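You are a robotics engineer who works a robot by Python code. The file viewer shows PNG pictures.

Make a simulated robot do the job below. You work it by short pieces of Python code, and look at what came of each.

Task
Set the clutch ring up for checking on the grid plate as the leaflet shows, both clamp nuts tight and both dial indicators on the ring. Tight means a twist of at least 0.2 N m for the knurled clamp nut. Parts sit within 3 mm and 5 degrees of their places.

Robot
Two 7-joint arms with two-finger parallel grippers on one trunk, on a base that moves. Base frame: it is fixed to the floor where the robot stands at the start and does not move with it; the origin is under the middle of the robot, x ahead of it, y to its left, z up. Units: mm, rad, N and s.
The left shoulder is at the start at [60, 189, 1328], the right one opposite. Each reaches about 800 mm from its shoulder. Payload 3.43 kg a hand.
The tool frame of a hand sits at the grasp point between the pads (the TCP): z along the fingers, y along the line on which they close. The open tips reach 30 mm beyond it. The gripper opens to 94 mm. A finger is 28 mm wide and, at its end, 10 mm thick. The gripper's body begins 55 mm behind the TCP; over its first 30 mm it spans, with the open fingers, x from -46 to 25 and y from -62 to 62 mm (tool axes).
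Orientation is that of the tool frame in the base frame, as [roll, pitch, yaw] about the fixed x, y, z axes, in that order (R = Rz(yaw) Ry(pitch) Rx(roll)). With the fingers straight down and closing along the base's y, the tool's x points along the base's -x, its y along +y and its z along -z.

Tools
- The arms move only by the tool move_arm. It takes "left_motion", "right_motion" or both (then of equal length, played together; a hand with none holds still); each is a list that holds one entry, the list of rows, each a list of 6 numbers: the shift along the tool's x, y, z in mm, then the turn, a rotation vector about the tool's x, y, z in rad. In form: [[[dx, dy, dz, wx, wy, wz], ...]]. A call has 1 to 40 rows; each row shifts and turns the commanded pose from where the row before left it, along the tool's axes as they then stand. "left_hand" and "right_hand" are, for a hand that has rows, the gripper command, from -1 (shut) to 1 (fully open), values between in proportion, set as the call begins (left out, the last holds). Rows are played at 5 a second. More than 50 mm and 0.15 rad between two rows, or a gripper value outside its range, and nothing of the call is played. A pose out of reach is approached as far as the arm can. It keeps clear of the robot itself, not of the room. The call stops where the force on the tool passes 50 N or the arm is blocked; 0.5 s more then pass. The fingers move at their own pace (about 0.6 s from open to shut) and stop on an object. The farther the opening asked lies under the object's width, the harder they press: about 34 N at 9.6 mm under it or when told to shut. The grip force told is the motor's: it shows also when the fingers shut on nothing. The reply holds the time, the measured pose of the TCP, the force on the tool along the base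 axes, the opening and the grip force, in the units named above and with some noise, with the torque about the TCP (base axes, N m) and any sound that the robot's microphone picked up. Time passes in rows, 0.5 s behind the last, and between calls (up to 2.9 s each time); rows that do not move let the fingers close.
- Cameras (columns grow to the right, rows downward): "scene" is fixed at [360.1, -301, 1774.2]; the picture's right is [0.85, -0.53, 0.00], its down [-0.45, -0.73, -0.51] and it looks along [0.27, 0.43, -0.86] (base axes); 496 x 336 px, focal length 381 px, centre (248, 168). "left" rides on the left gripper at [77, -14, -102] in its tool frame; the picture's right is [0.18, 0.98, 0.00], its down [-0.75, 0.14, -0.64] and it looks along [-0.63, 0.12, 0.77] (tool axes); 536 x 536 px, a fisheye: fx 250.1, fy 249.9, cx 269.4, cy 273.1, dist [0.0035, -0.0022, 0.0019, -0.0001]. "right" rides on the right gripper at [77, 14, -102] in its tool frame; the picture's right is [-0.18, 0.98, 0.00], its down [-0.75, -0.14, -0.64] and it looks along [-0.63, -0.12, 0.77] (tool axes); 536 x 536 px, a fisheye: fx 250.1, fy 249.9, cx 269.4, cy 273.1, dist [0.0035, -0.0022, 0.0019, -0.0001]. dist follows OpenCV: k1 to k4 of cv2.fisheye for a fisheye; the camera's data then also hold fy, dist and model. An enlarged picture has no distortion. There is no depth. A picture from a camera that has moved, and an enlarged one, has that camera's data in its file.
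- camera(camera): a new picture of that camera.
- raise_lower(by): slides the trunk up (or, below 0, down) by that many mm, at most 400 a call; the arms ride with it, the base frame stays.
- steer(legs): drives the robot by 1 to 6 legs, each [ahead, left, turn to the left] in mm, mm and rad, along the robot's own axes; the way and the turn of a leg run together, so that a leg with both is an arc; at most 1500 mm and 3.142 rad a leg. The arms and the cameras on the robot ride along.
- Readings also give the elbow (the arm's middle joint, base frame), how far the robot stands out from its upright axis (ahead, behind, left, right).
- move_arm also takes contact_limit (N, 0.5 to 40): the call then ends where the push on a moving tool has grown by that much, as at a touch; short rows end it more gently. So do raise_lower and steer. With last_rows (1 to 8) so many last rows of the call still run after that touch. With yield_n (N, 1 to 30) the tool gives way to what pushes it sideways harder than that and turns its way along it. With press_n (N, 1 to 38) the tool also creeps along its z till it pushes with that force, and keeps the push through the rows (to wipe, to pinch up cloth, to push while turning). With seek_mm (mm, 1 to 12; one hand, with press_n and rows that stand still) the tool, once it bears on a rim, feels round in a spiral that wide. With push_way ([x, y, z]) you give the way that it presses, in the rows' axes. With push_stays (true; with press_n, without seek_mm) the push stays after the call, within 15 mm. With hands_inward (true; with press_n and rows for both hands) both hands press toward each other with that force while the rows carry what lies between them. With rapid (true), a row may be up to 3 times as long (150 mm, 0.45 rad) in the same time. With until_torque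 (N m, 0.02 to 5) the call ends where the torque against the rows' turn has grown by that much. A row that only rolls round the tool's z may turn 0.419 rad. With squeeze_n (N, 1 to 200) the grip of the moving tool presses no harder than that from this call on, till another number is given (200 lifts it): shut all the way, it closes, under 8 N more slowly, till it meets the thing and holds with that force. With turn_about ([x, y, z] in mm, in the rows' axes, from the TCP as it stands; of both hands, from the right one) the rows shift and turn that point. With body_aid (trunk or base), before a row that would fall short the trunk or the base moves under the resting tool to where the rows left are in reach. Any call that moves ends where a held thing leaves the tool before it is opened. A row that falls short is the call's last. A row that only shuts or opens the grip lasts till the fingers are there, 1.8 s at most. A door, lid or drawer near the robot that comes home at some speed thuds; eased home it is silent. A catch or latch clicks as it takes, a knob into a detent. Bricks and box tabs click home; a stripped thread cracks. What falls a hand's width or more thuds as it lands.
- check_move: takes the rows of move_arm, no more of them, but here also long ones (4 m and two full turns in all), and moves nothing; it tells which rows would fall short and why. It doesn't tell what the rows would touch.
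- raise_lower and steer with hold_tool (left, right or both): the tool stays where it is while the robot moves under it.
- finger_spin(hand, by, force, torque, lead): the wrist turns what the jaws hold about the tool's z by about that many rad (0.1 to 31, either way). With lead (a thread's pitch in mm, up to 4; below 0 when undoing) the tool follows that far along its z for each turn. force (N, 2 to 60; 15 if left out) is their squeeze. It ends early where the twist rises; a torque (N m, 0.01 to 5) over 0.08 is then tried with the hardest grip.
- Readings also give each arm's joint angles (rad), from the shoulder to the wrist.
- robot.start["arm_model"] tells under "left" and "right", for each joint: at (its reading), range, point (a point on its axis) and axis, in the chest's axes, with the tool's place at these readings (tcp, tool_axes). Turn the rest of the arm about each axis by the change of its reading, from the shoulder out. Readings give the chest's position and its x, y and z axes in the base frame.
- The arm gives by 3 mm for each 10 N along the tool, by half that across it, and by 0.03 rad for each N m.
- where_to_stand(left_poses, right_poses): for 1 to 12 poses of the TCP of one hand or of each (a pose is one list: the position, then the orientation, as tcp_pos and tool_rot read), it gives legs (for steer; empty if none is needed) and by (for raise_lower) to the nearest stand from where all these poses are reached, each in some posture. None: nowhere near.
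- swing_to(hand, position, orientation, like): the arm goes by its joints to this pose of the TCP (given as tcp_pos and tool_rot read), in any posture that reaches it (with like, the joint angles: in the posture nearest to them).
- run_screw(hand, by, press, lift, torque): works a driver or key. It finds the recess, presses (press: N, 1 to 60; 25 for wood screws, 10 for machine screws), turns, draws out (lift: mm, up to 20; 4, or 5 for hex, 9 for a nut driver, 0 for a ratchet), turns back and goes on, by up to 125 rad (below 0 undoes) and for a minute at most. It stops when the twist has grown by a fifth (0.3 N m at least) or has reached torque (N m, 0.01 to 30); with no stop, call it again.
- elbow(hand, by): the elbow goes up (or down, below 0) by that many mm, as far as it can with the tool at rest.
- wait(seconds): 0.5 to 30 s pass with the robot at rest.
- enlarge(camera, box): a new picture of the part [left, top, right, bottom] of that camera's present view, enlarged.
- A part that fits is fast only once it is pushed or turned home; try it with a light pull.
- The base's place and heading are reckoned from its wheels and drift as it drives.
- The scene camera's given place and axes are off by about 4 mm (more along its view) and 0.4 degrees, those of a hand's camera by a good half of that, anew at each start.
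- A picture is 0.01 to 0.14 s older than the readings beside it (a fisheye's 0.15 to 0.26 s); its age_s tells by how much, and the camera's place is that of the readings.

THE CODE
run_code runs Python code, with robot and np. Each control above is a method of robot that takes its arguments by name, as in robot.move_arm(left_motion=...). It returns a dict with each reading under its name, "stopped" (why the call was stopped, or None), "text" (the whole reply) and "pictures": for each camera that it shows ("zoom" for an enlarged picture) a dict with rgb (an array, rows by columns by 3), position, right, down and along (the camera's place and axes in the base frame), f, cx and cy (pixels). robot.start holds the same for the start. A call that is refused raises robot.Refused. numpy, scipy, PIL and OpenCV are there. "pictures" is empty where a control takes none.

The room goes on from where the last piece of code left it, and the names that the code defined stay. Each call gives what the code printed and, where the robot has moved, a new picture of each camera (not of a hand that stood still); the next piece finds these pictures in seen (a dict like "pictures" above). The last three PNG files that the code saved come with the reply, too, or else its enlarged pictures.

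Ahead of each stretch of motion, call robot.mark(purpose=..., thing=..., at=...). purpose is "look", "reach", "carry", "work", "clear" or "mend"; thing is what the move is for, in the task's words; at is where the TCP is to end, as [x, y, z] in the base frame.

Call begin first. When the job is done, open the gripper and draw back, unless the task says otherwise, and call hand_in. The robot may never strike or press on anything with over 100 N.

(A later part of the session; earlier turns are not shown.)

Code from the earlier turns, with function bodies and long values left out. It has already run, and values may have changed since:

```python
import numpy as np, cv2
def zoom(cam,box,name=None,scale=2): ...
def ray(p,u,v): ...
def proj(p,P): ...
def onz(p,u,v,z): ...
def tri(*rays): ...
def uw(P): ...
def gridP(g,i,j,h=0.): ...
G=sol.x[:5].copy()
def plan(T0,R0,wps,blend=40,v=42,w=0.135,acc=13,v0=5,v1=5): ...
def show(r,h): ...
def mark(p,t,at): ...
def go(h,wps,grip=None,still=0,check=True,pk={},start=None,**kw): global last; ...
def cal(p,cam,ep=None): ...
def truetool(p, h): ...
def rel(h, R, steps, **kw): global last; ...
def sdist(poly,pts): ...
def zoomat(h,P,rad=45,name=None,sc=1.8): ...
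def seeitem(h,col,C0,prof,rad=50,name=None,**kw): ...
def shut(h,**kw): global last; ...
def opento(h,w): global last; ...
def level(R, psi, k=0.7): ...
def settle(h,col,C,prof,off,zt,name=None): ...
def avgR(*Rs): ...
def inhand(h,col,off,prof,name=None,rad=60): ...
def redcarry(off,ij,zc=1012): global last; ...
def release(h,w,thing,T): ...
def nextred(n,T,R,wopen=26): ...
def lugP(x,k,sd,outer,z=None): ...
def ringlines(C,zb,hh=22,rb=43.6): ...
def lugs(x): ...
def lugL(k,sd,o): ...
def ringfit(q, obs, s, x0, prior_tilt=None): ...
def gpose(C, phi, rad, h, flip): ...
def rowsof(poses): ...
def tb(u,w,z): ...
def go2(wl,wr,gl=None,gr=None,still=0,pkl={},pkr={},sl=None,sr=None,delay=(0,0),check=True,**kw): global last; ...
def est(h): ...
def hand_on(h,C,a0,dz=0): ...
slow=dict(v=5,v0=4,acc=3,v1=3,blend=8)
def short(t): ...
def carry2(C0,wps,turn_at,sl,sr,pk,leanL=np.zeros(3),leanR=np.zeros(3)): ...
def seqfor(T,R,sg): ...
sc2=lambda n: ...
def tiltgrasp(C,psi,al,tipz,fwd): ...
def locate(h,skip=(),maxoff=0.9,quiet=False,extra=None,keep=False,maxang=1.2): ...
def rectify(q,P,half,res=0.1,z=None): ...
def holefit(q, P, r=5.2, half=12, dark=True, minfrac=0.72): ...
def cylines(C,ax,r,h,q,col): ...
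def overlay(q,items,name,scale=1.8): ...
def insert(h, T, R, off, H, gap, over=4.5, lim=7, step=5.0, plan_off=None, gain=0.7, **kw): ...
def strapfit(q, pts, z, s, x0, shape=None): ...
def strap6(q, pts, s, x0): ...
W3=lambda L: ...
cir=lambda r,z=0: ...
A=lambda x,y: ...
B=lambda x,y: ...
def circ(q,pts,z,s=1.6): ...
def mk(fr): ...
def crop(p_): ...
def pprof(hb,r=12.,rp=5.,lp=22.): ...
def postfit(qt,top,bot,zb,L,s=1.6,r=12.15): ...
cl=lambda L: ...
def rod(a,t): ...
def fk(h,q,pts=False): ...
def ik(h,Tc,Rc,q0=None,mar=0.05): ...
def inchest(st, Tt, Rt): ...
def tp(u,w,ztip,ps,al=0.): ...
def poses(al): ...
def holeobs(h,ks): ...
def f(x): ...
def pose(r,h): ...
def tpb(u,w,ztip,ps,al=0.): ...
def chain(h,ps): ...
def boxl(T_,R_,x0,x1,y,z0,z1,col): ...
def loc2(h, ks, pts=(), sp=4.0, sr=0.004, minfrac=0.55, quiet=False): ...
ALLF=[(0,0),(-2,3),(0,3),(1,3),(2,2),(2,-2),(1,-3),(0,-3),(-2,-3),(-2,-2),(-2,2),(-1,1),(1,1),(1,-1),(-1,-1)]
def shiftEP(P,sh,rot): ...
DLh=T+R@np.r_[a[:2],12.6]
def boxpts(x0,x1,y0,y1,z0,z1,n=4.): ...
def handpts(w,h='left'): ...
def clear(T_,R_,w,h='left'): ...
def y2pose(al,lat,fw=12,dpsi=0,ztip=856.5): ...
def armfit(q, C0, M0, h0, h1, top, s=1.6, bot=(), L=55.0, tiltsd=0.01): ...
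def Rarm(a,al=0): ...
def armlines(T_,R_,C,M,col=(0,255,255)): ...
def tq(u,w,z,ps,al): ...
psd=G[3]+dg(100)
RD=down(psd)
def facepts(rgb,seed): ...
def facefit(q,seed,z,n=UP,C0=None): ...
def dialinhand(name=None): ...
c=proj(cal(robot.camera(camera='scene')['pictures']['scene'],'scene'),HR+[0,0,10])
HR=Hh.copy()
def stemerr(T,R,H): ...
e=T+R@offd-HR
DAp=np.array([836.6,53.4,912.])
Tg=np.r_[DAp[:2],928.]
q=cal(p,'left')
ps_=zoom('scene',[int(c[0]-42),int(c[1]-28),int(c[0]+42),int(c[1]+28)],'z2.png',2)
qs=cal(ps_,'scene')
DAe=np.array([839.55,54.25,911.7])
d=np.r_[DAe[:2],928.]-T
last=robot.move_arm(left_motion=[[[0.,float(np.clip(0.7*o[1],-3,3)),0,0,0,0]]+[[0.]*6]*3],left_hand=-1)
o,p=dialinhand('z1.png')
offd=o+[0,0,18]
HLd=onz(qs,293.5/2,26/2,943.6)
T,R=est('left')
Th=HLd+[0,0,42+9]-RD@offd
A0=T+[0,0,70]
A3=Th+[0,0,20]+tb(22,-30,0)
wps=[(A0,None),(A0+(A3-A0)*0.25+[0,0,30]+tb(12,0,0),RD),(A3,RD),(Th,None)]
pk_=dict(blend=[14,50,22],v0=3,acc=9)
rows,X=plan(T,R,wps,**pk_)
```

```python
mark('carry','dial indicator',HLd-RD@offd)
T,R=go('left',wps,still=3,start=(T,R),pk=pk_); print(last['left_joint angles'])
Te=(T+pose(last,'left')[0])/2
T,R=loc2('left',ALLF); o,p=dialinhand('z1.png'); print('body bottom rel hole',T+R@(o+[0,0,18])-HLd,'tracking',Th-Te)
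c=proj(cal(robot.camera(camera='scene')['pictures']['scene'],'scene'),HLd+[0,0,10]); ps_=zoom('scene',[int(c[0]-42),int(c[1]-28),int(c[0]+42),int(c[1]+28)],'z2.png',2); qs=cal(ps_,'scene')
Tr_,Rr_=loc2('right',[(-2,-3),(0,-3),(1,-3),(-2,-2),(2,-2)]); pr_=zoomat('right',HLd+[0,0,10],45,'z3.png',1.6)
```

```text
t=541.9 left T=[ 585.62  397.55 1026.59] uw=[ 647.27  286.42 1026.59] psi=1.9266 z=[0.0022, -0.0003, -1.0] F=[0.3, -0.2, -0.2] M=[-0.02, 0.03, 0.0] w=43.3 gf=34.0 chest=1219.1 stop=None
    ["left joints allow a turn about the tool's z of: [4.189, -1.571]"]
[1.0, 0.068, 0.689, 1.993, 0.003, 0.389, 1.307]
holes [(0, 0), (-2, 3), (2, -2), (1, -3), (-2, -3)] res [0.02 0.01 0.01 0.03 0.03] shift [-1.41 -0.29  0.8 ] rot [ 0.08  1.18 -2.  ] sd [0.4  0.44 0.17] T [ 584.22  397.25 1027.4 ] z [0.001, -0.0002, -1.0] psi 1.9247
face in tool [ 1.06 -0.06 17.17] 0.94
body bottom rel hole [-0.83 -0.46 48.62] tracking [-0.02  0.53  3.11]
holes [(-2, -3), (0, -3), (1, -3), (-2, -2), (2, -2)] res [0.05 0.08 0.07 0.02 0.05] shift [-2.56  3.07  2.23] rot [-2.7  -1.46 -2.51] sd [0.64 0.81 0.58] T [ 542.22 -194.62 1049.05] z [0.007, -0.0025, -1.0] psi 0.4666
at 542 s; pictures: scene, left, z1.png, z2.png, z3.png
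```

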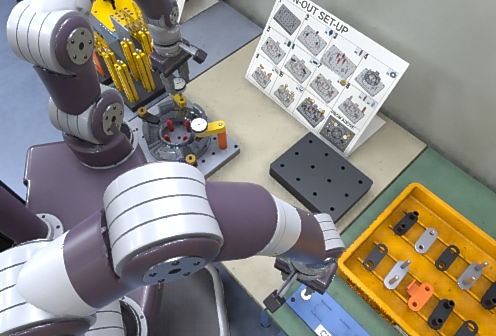

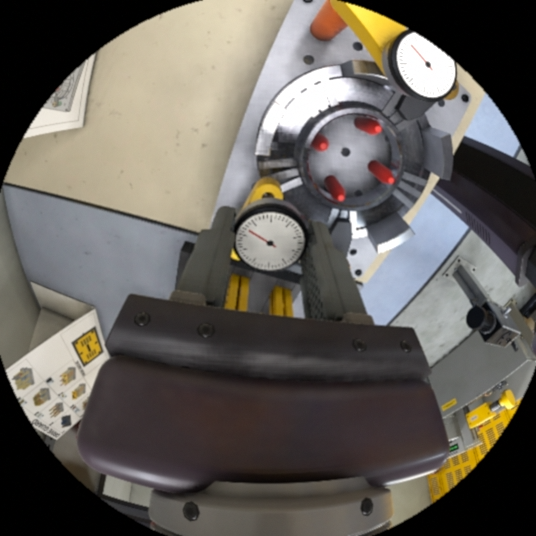

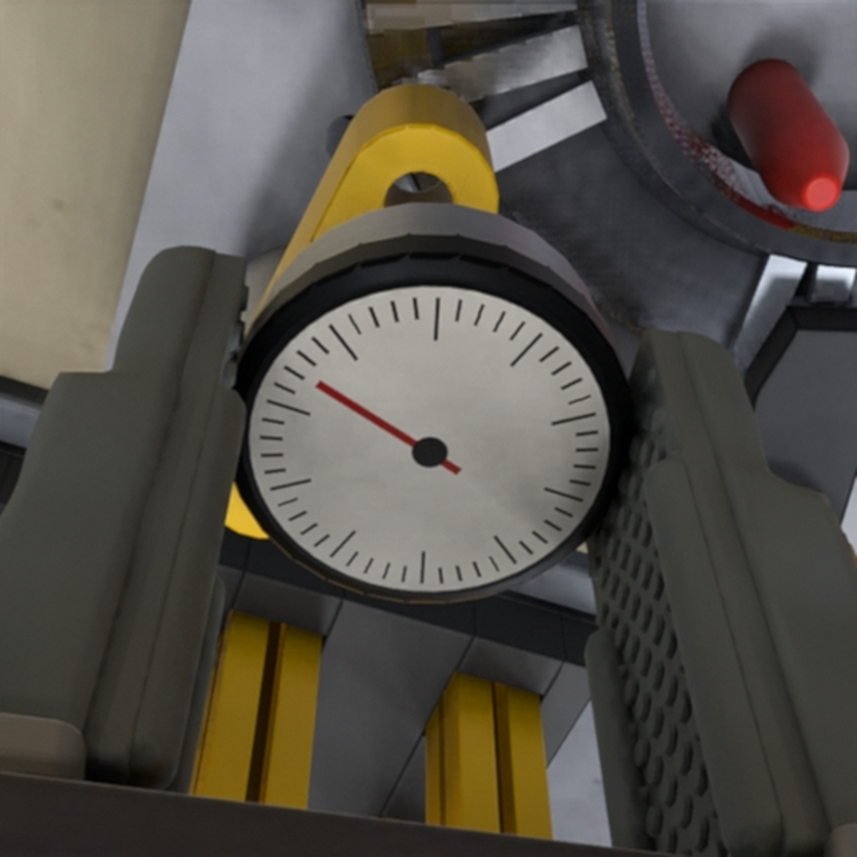

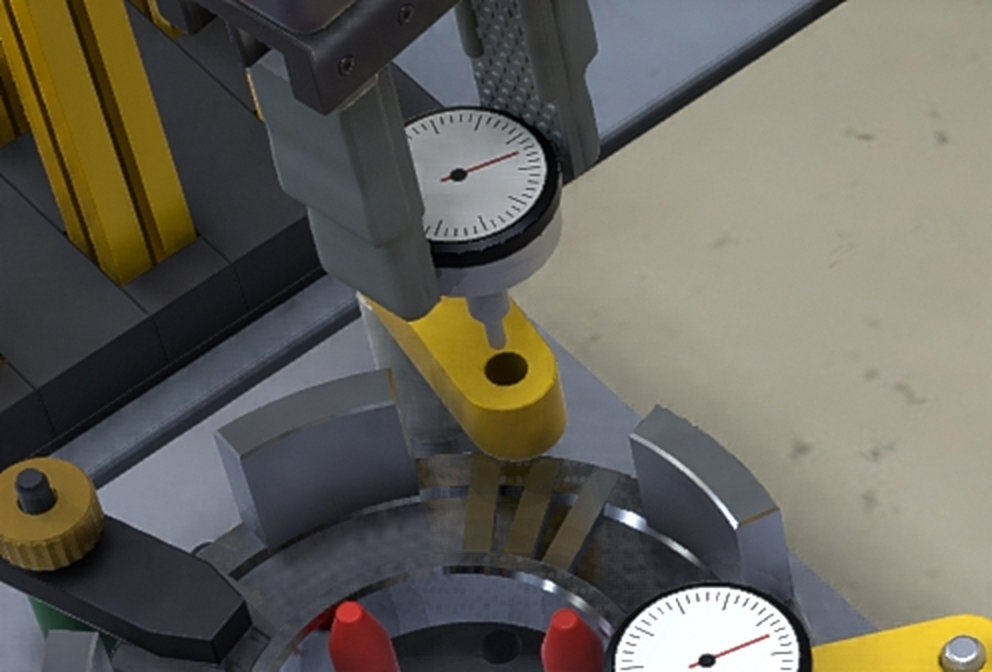

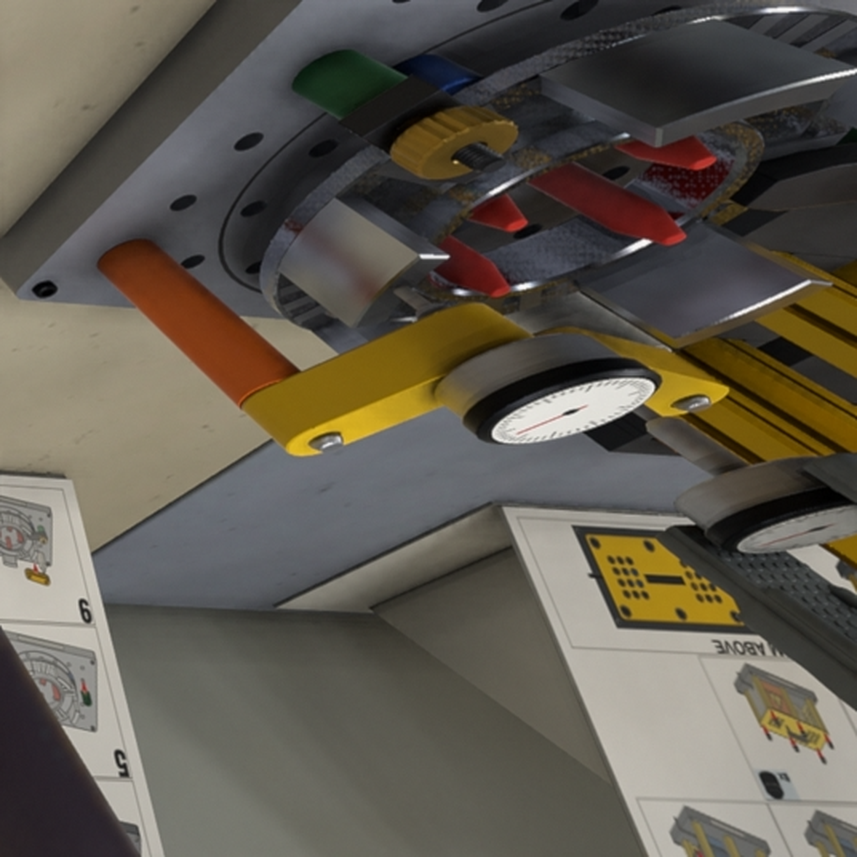

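```python
qr=cal(p,'left')
Hh,e=tri(ray(qr,420/1.6,204/1.6),ray(qs,506.5/2,368.5/2)); print('hole',Hh-HLd,e,uw(Hh))
Fc,e=tri(ray(qr,429.5/1.6,452.5/1.6),ray(qs,459.5/2,175.5/2)); print('face',R.T@(Fc-T),e)
HL2=Hh.copy(); offd=np.r_[(o[:2]+(R.T@(Fc-T))[:2])/2,35.0]
d=-stemerr(T,R,HL2); print(d); lat=d[:2]*0.8; dz=d[2]+4
rel('left',R,[[lat[0],lat[1],-3]]+[[0,0,(dz+5.5)/3]]*3+[[0,0,-2.5],[0,0,0],[0,0,0]],contact_limit=4)
T,R=loc2('left',ALLF); e=stemerr(T,R,HL2); print('stem end rel hole',e)
ps_=zoom('scene',[int(c[0]-42),int(c[1]-28),int(c[0]+42),int(c[1]+28)],'z2.png',2); qs=cal(ps_,'scene')
```

```text
hole [ 0.19  0.16 -0.35] [np.float64(0.0555595811165958), np.float64(0.05555958111665064)] [647.22 285.77 943.25]
face [ 1.48 -0.14 16.82] [np.float64(0.12289415992004644), np.float64(0.12289415992001596)]
[  0.88   0.81 -22.14]
t=543.5 left T=[ 584.62  399.11 1011.99] uw=[ 646.56  288.14 1011.99] psi=1.9262 z=[0.0034, -0.0011, -1.0] F=[0.0, 0.6, -1.4] M=[0.05, 0.01, 0.01] w=43.3 gf=34.0 chest=1219.1 stop=None
    ["left joints allow a turn about the tool's z of: [4.189, -1.571]"]
holes [(0, 0), (-2, 3), (2, -2), (1, -3)] res [0.02 0.01 0.02 0.01] shift [-1.   -0.4   0.52] rot [ 1.49  1.97 -1.28] sd [0.82 0.41 0.31] T [ 583.62  398.71 1012.51] z [0.0015, 0.0004, -1.0] psi 1.9249
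stem end rel hole [-1.45  0.69  7.26]
at 544 s; pictures: scene, left, z2.png
```

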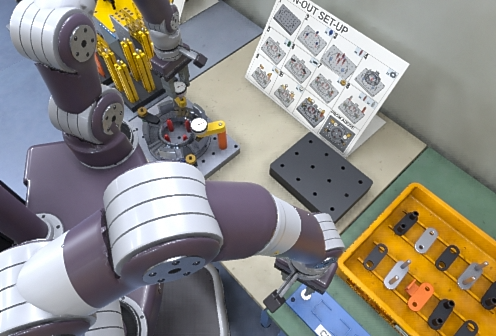

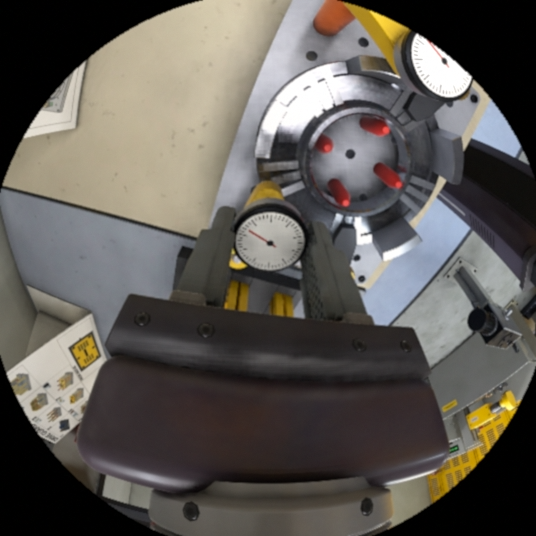

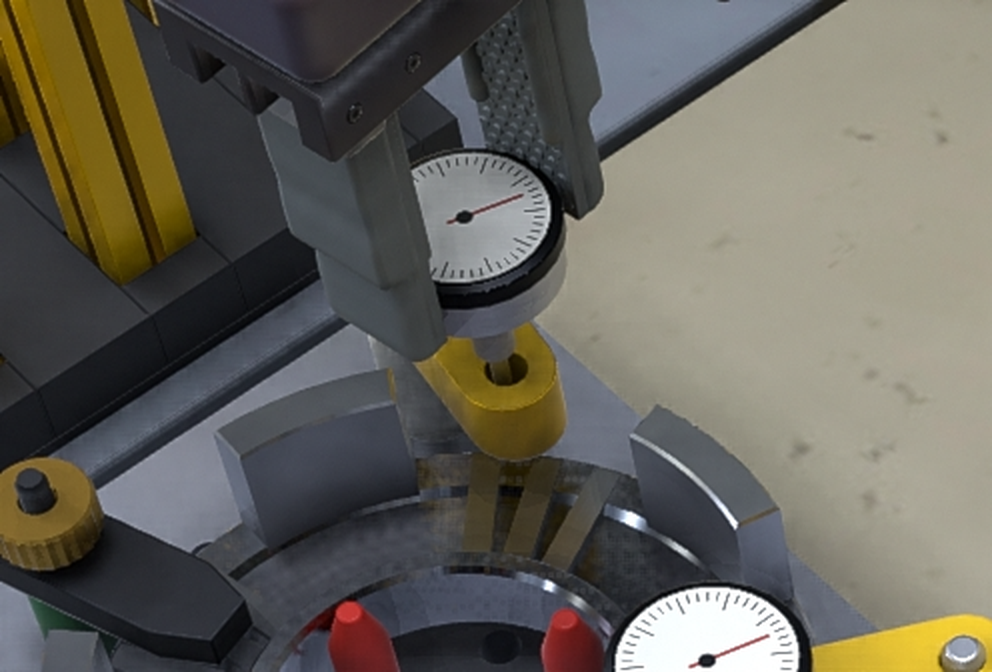

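```python
rel('left',R,[[0.9,-0.6,-1.5],[0,0,-2],[0,0,-2],[0,0,-2],[0,0,-2.5],[0,0,-3.5],[0,0,-5],[0,0,-5],[0,0,-5],[0,0,-3.5],[0,0,-2.5],[0,0,-1.5],[0,0,-1.5],[0,0,-1.5]],contact_limit=4)
T,R=loc2('left',ALLF); e=T+R@offd-HL2; print('body bottom rel arm top',e)
ps_=zoom('scene',[int(c[0]-42),int(c[1]-28),int(c[0]+42),int(c[1]+28)],'z2.png',2); qs=cal(ps_,'scene')
```

```text
t=546.6 left T=[586.26 398.86 979.01] uw=[648.13 287.6  979.01] psi=1.9261 z=[0.0009, 0.0007, -1.0] F=[-0.6, 0.7, -0.2] M=[0.0, -0.01, -0.02] w=43.3 gf=34.0 chest=1219.0 stop=stopped in row 13 (left hand): the force on the tool changed by as much as was asked; the commanded pose now lies on the row's line, as far along as the tool got
    ["left joints allow a turn about the tool's z of: [4.189, -1.571]", "stopped in row 13 (left hand): the force on the tool changed by as much as was asked; the commanded pose now lies on the row's line, as far along as the tool got"]
holes [(0, 0), (-2, 3), (2, -2), (1, -3)] res [0.03 0.02 0.03 0.04] shift [-0.98 -0.2  -0.17] rot [ 0.21 -0.72 -1.03] sd [0.68 0.35 0.29] T [585.28 398.66 978.84] z [0.0016, 0.0009, -1.0] psi 1.9251
body bottom rel arm top [0.19 0.64 0.58]
at 547 s; pictures: scene, left, z2.png
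```

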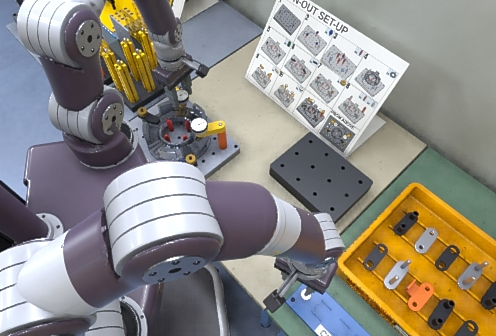

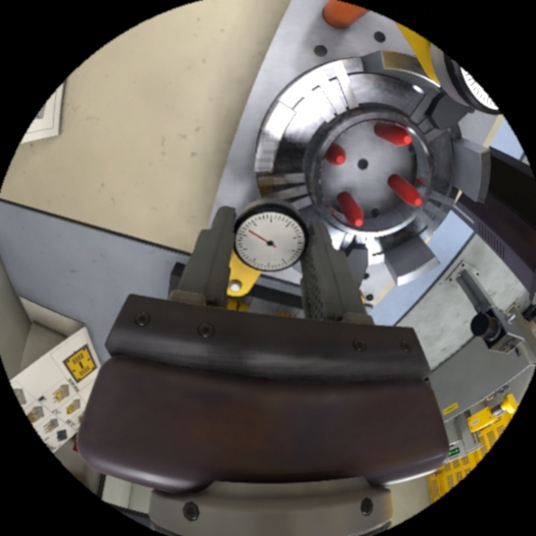

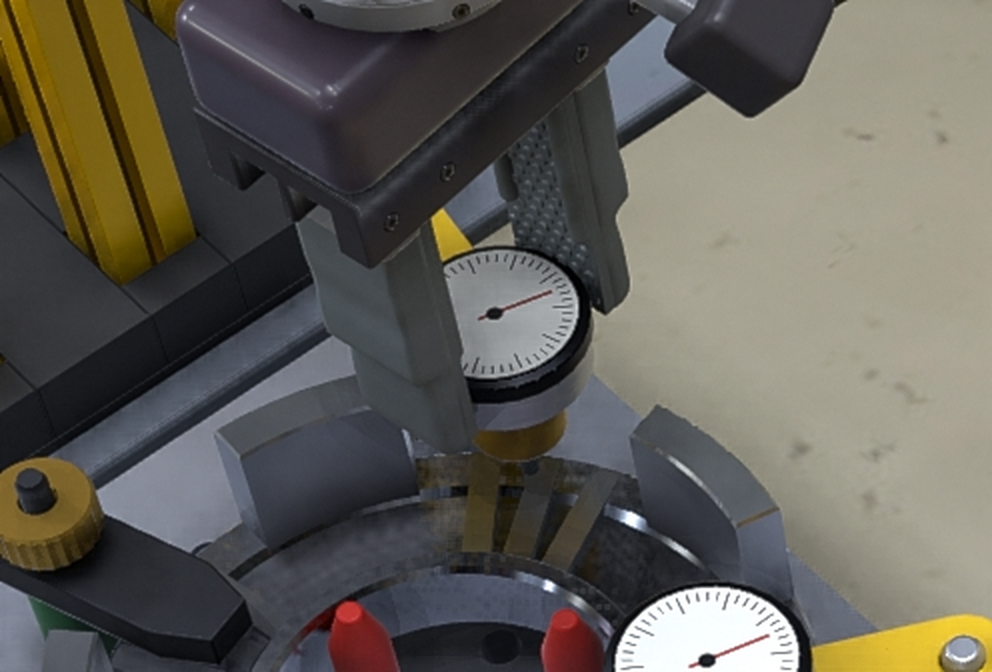

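```python
Tend=T+[0,0,135]+tb(0,25,0)
mark('clear','dial indicator',Tend)
T,R=opento('left',62)
T,R=go('left',[(T+[0,0,70],None),(Tend,None)],still=2,start=est('left'),pk=dict(blend=30))
T,R=loc2('left',ALLF)
pf=zoom('scene',[118,70,252,185],'z1.png',2.4); qs=cal(pf,'scene')
pl=zoom('left',[205,10,425,230],'z2.png',2); ql=cal(pl,'left')
pr_=zoomat('right',HLd+[0,0,10],45,'z3.png',2)
```

```text
t=547.2 left T=[586.   398.98 979.05] uw=[647.9  287.76 979.05] psi=1.9260 z=[0.0003, 0.0008, -1.0] F=[0.0, 0.2, 0.3] M=[0.02, 0.0, 0.0] w=62.5 gf=0.1 chest=1219.1 stop=None
    ["left joints allow a turn about the tool's z of: [4.189, -1.571]"]
t=548.9 left T=[ 582.33  423.82 1113.89] uw=[ 648.73  312.86 1113.89] psi=1.9268 z=[0.0032, -0.0012, -1.0] F=[-0.4, -0.2, -0.7] M=[0.0, -0.02, -0.03] w=62.5 gf=0.0 chest=1219.1 stop=None
    ["left joints allow a turn about the tool's z of: [4.189, -1.745]"]
holes [(0, 0), (-2, 3), (0, 3), (1, 3), (2, -2), (1, -3), (-2, -3)] res [0.07 0.01 0.01 0.02 0.05 0.01 0.02] shift [-1.52 -0.24 -0.1 ] rot [ 1.14 -0.57 -1.21] sd [0.44 0.44 0.28] T [ 580.81  423.58 1113.8 ] z [0.0038, -0.0, -1.0] psi 1.9256
at 549 s; pictures: scene, left, z1.png, z2.png, z3.png
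```

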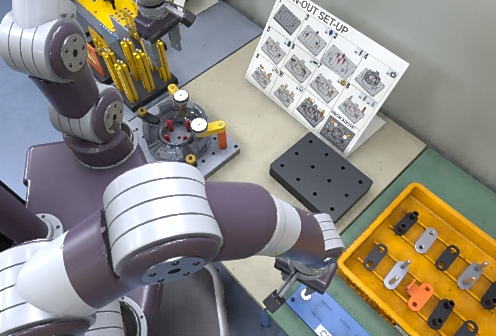

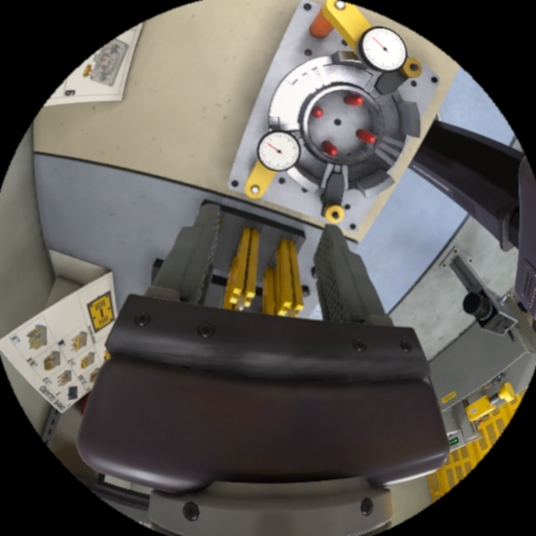

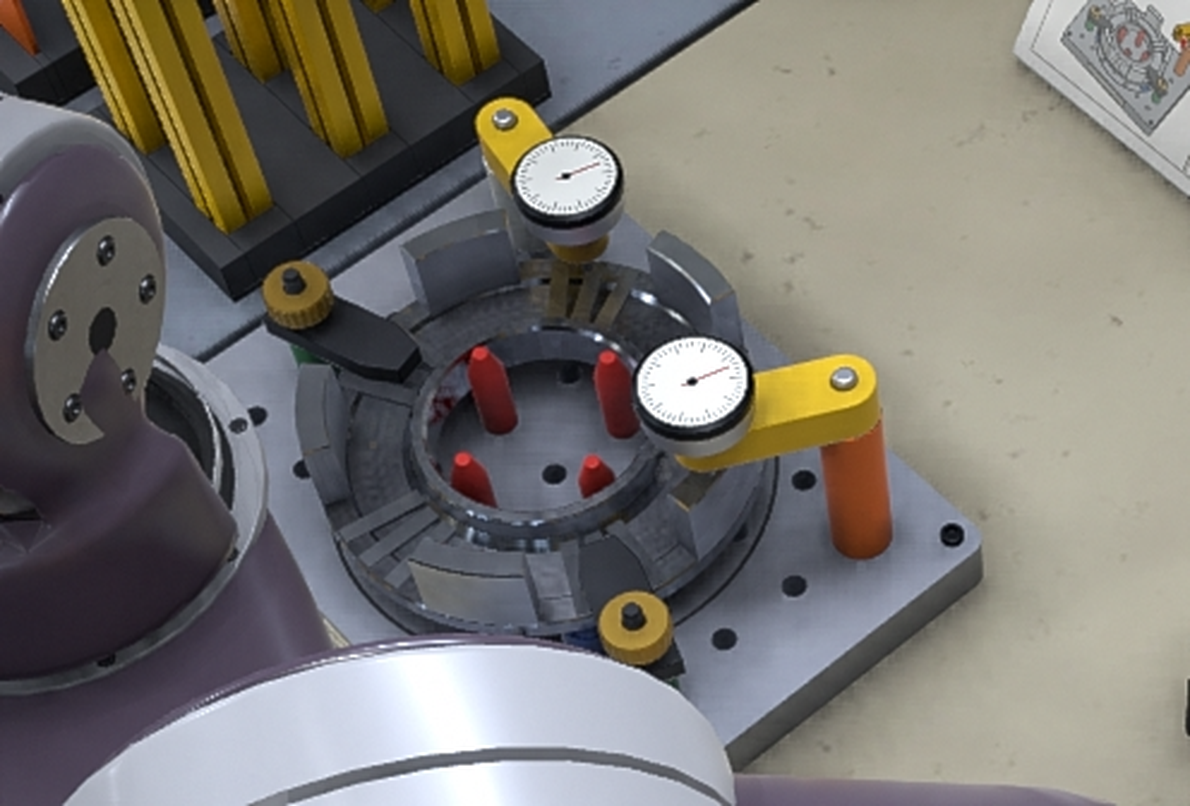

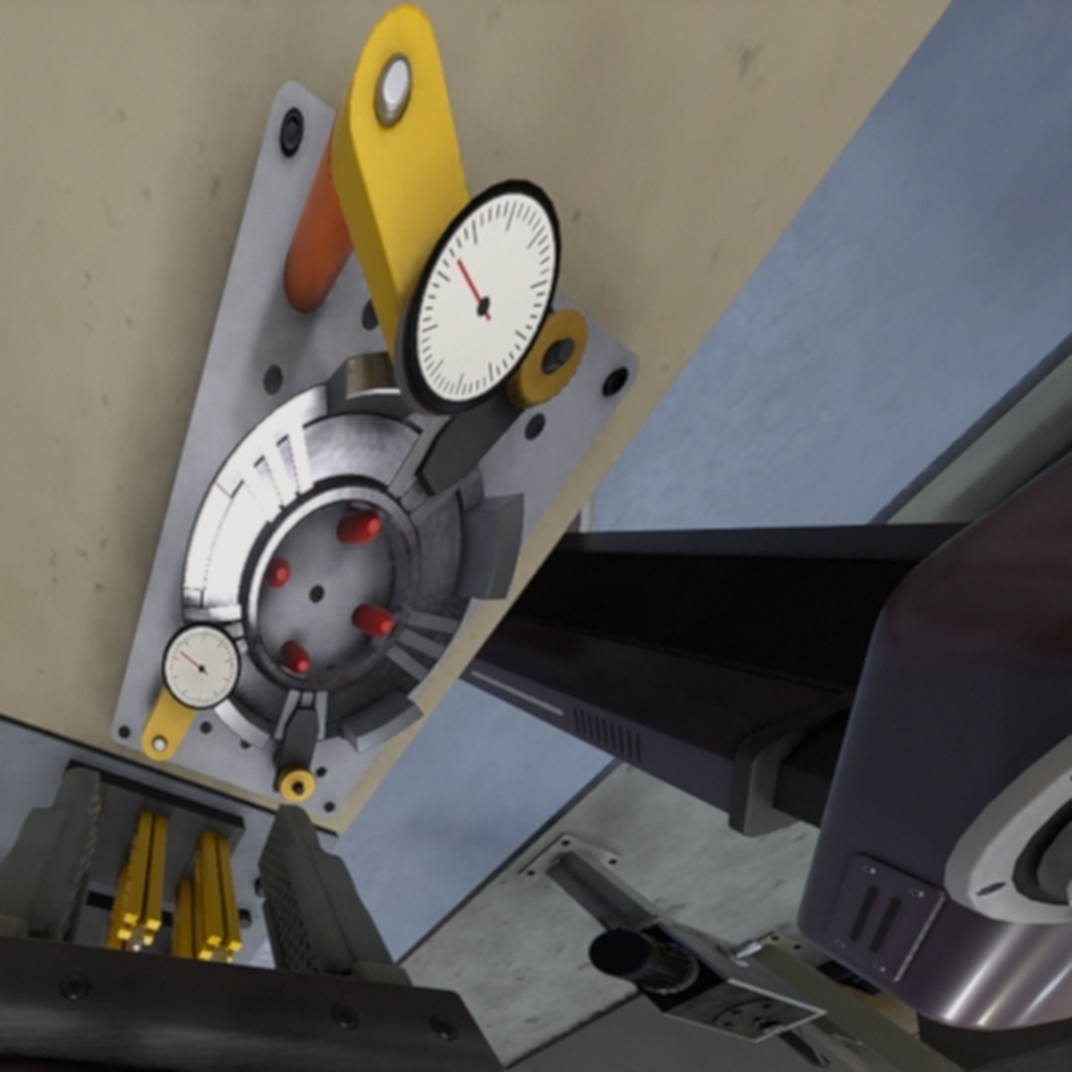

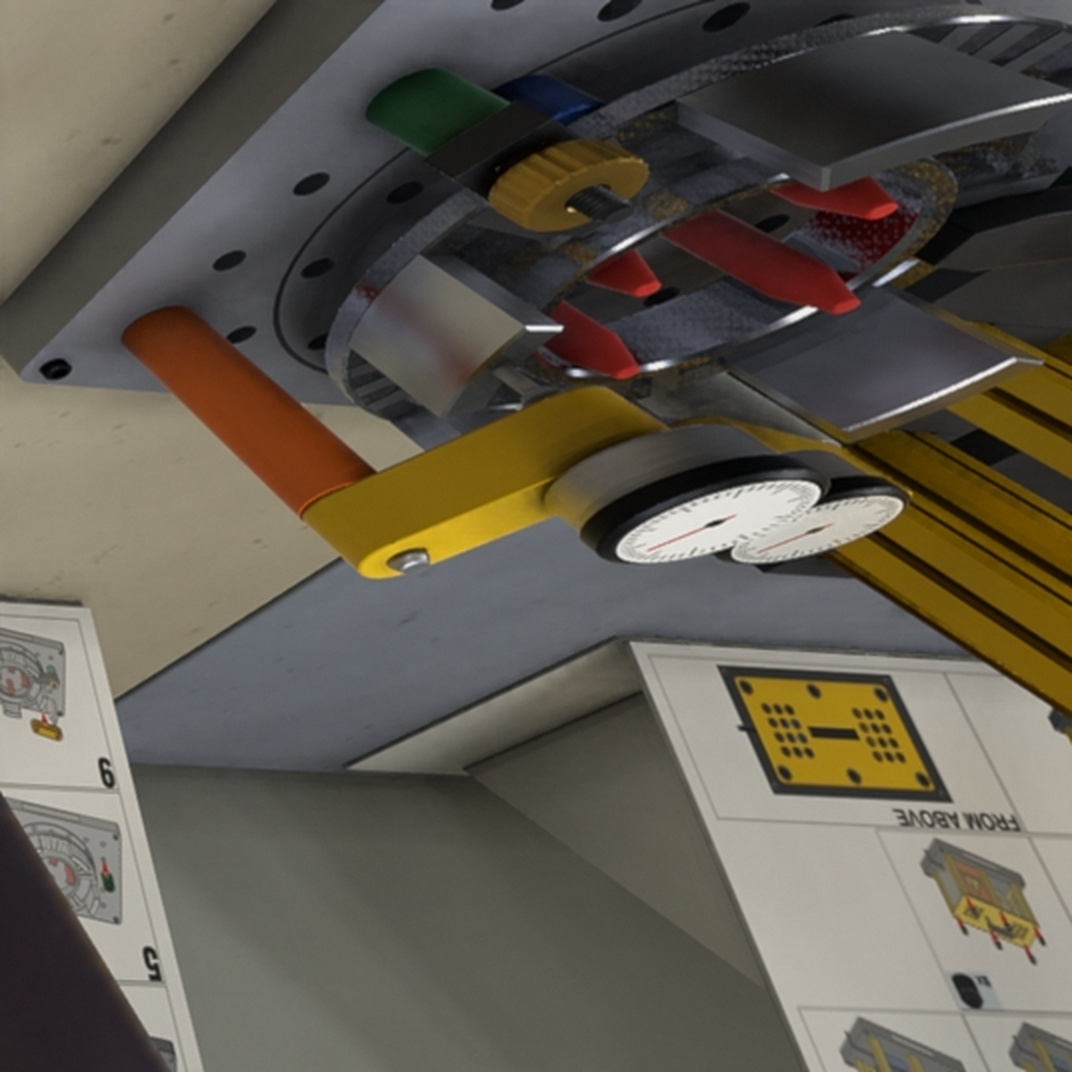

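```python
P={}
for nm,a,b in (('dialL',(202,669),(565,175)),('pinL',(160,744),(505,117)),('dialR',(483,306),(692,381)),('pinR',(397,80),(844,376)),('studL',(298,791),(291,274)),('studR',(565,349),(631,609))):
    X,e=tri(ray(ql,(a[0]+.5)/2,(a[1]+.5)/2),ray(qs,(b[0]+.5)/2.4,(b[1]+.5)/2.4)); P[nm]=X; print(nm,(uw(X)-uw(gridP(G,0,0)))[:2]/G[4],'h %.1f'%(X[2]-G[2]),round(e[0],2))
for s_,tg in (('L',-97.75),('R',150.1)):
    d=P['dial'+s_]-P['pin'+s_]; print(s_,'dir %.2f target %.2f'%((np.degrees(np.arctan2(d[1],d[0])-G[3])+180)%360-180,tg))
# plan views: the leaflet's against the real one
pz=zoom('scene',[285,85,365,160],'z1.png',2.2)
im,g_,ok=rectify(ql,gridP(G,0,0,45),150) if False else (None,None,None)
pz2=zoom('scene',[160,78,205,118],'z2.png',2)
```

```text
dialL [1.79 1.48] h 86.8 0.24
pinL [1.99 2.96] h 72.1 0.53
dialR [ 0.65 -2.26] h 120.0 0.1
pinR [ 1.98 -3.01] h 105.2 0.01
studL [-0.99  3.01] h 60.8 0.25
studR [-0.99 -3.  ] h 61.6 0.2
L dir -98.00 target -97.75
R dir 150.70 target 150.10
at 549 s; pictures: z1.png, z2.png
```

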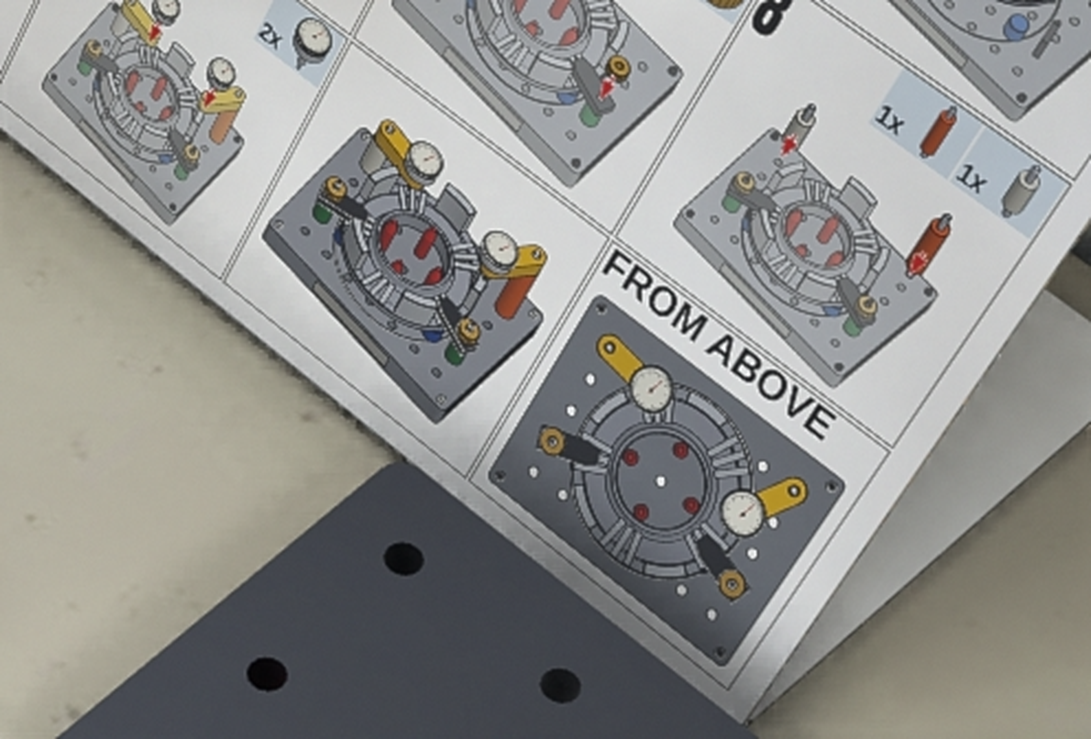

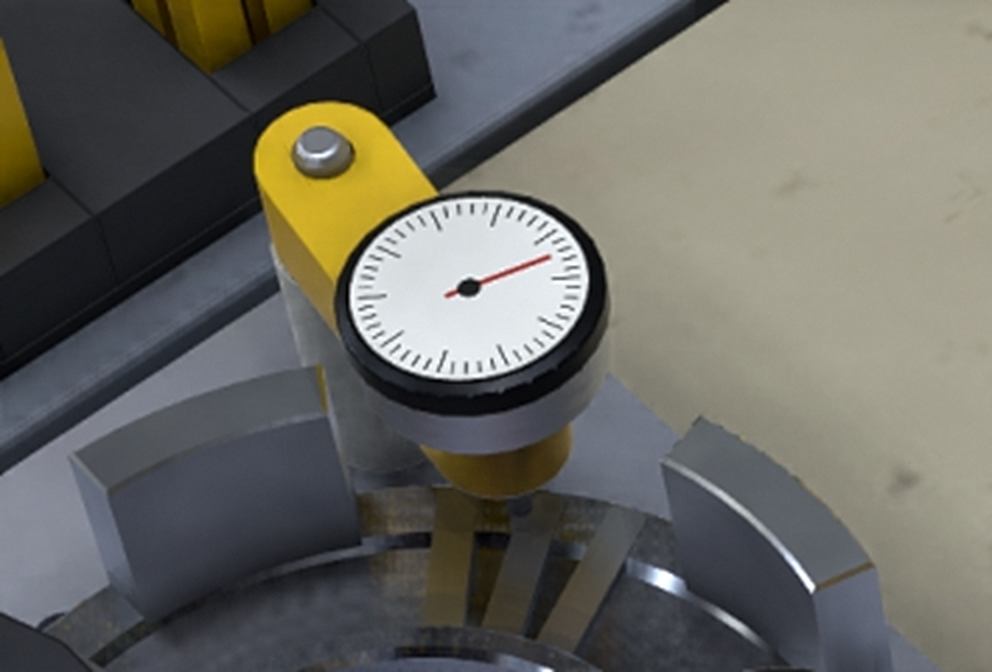

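Request:
hand_in()

```text
Handed in.
```

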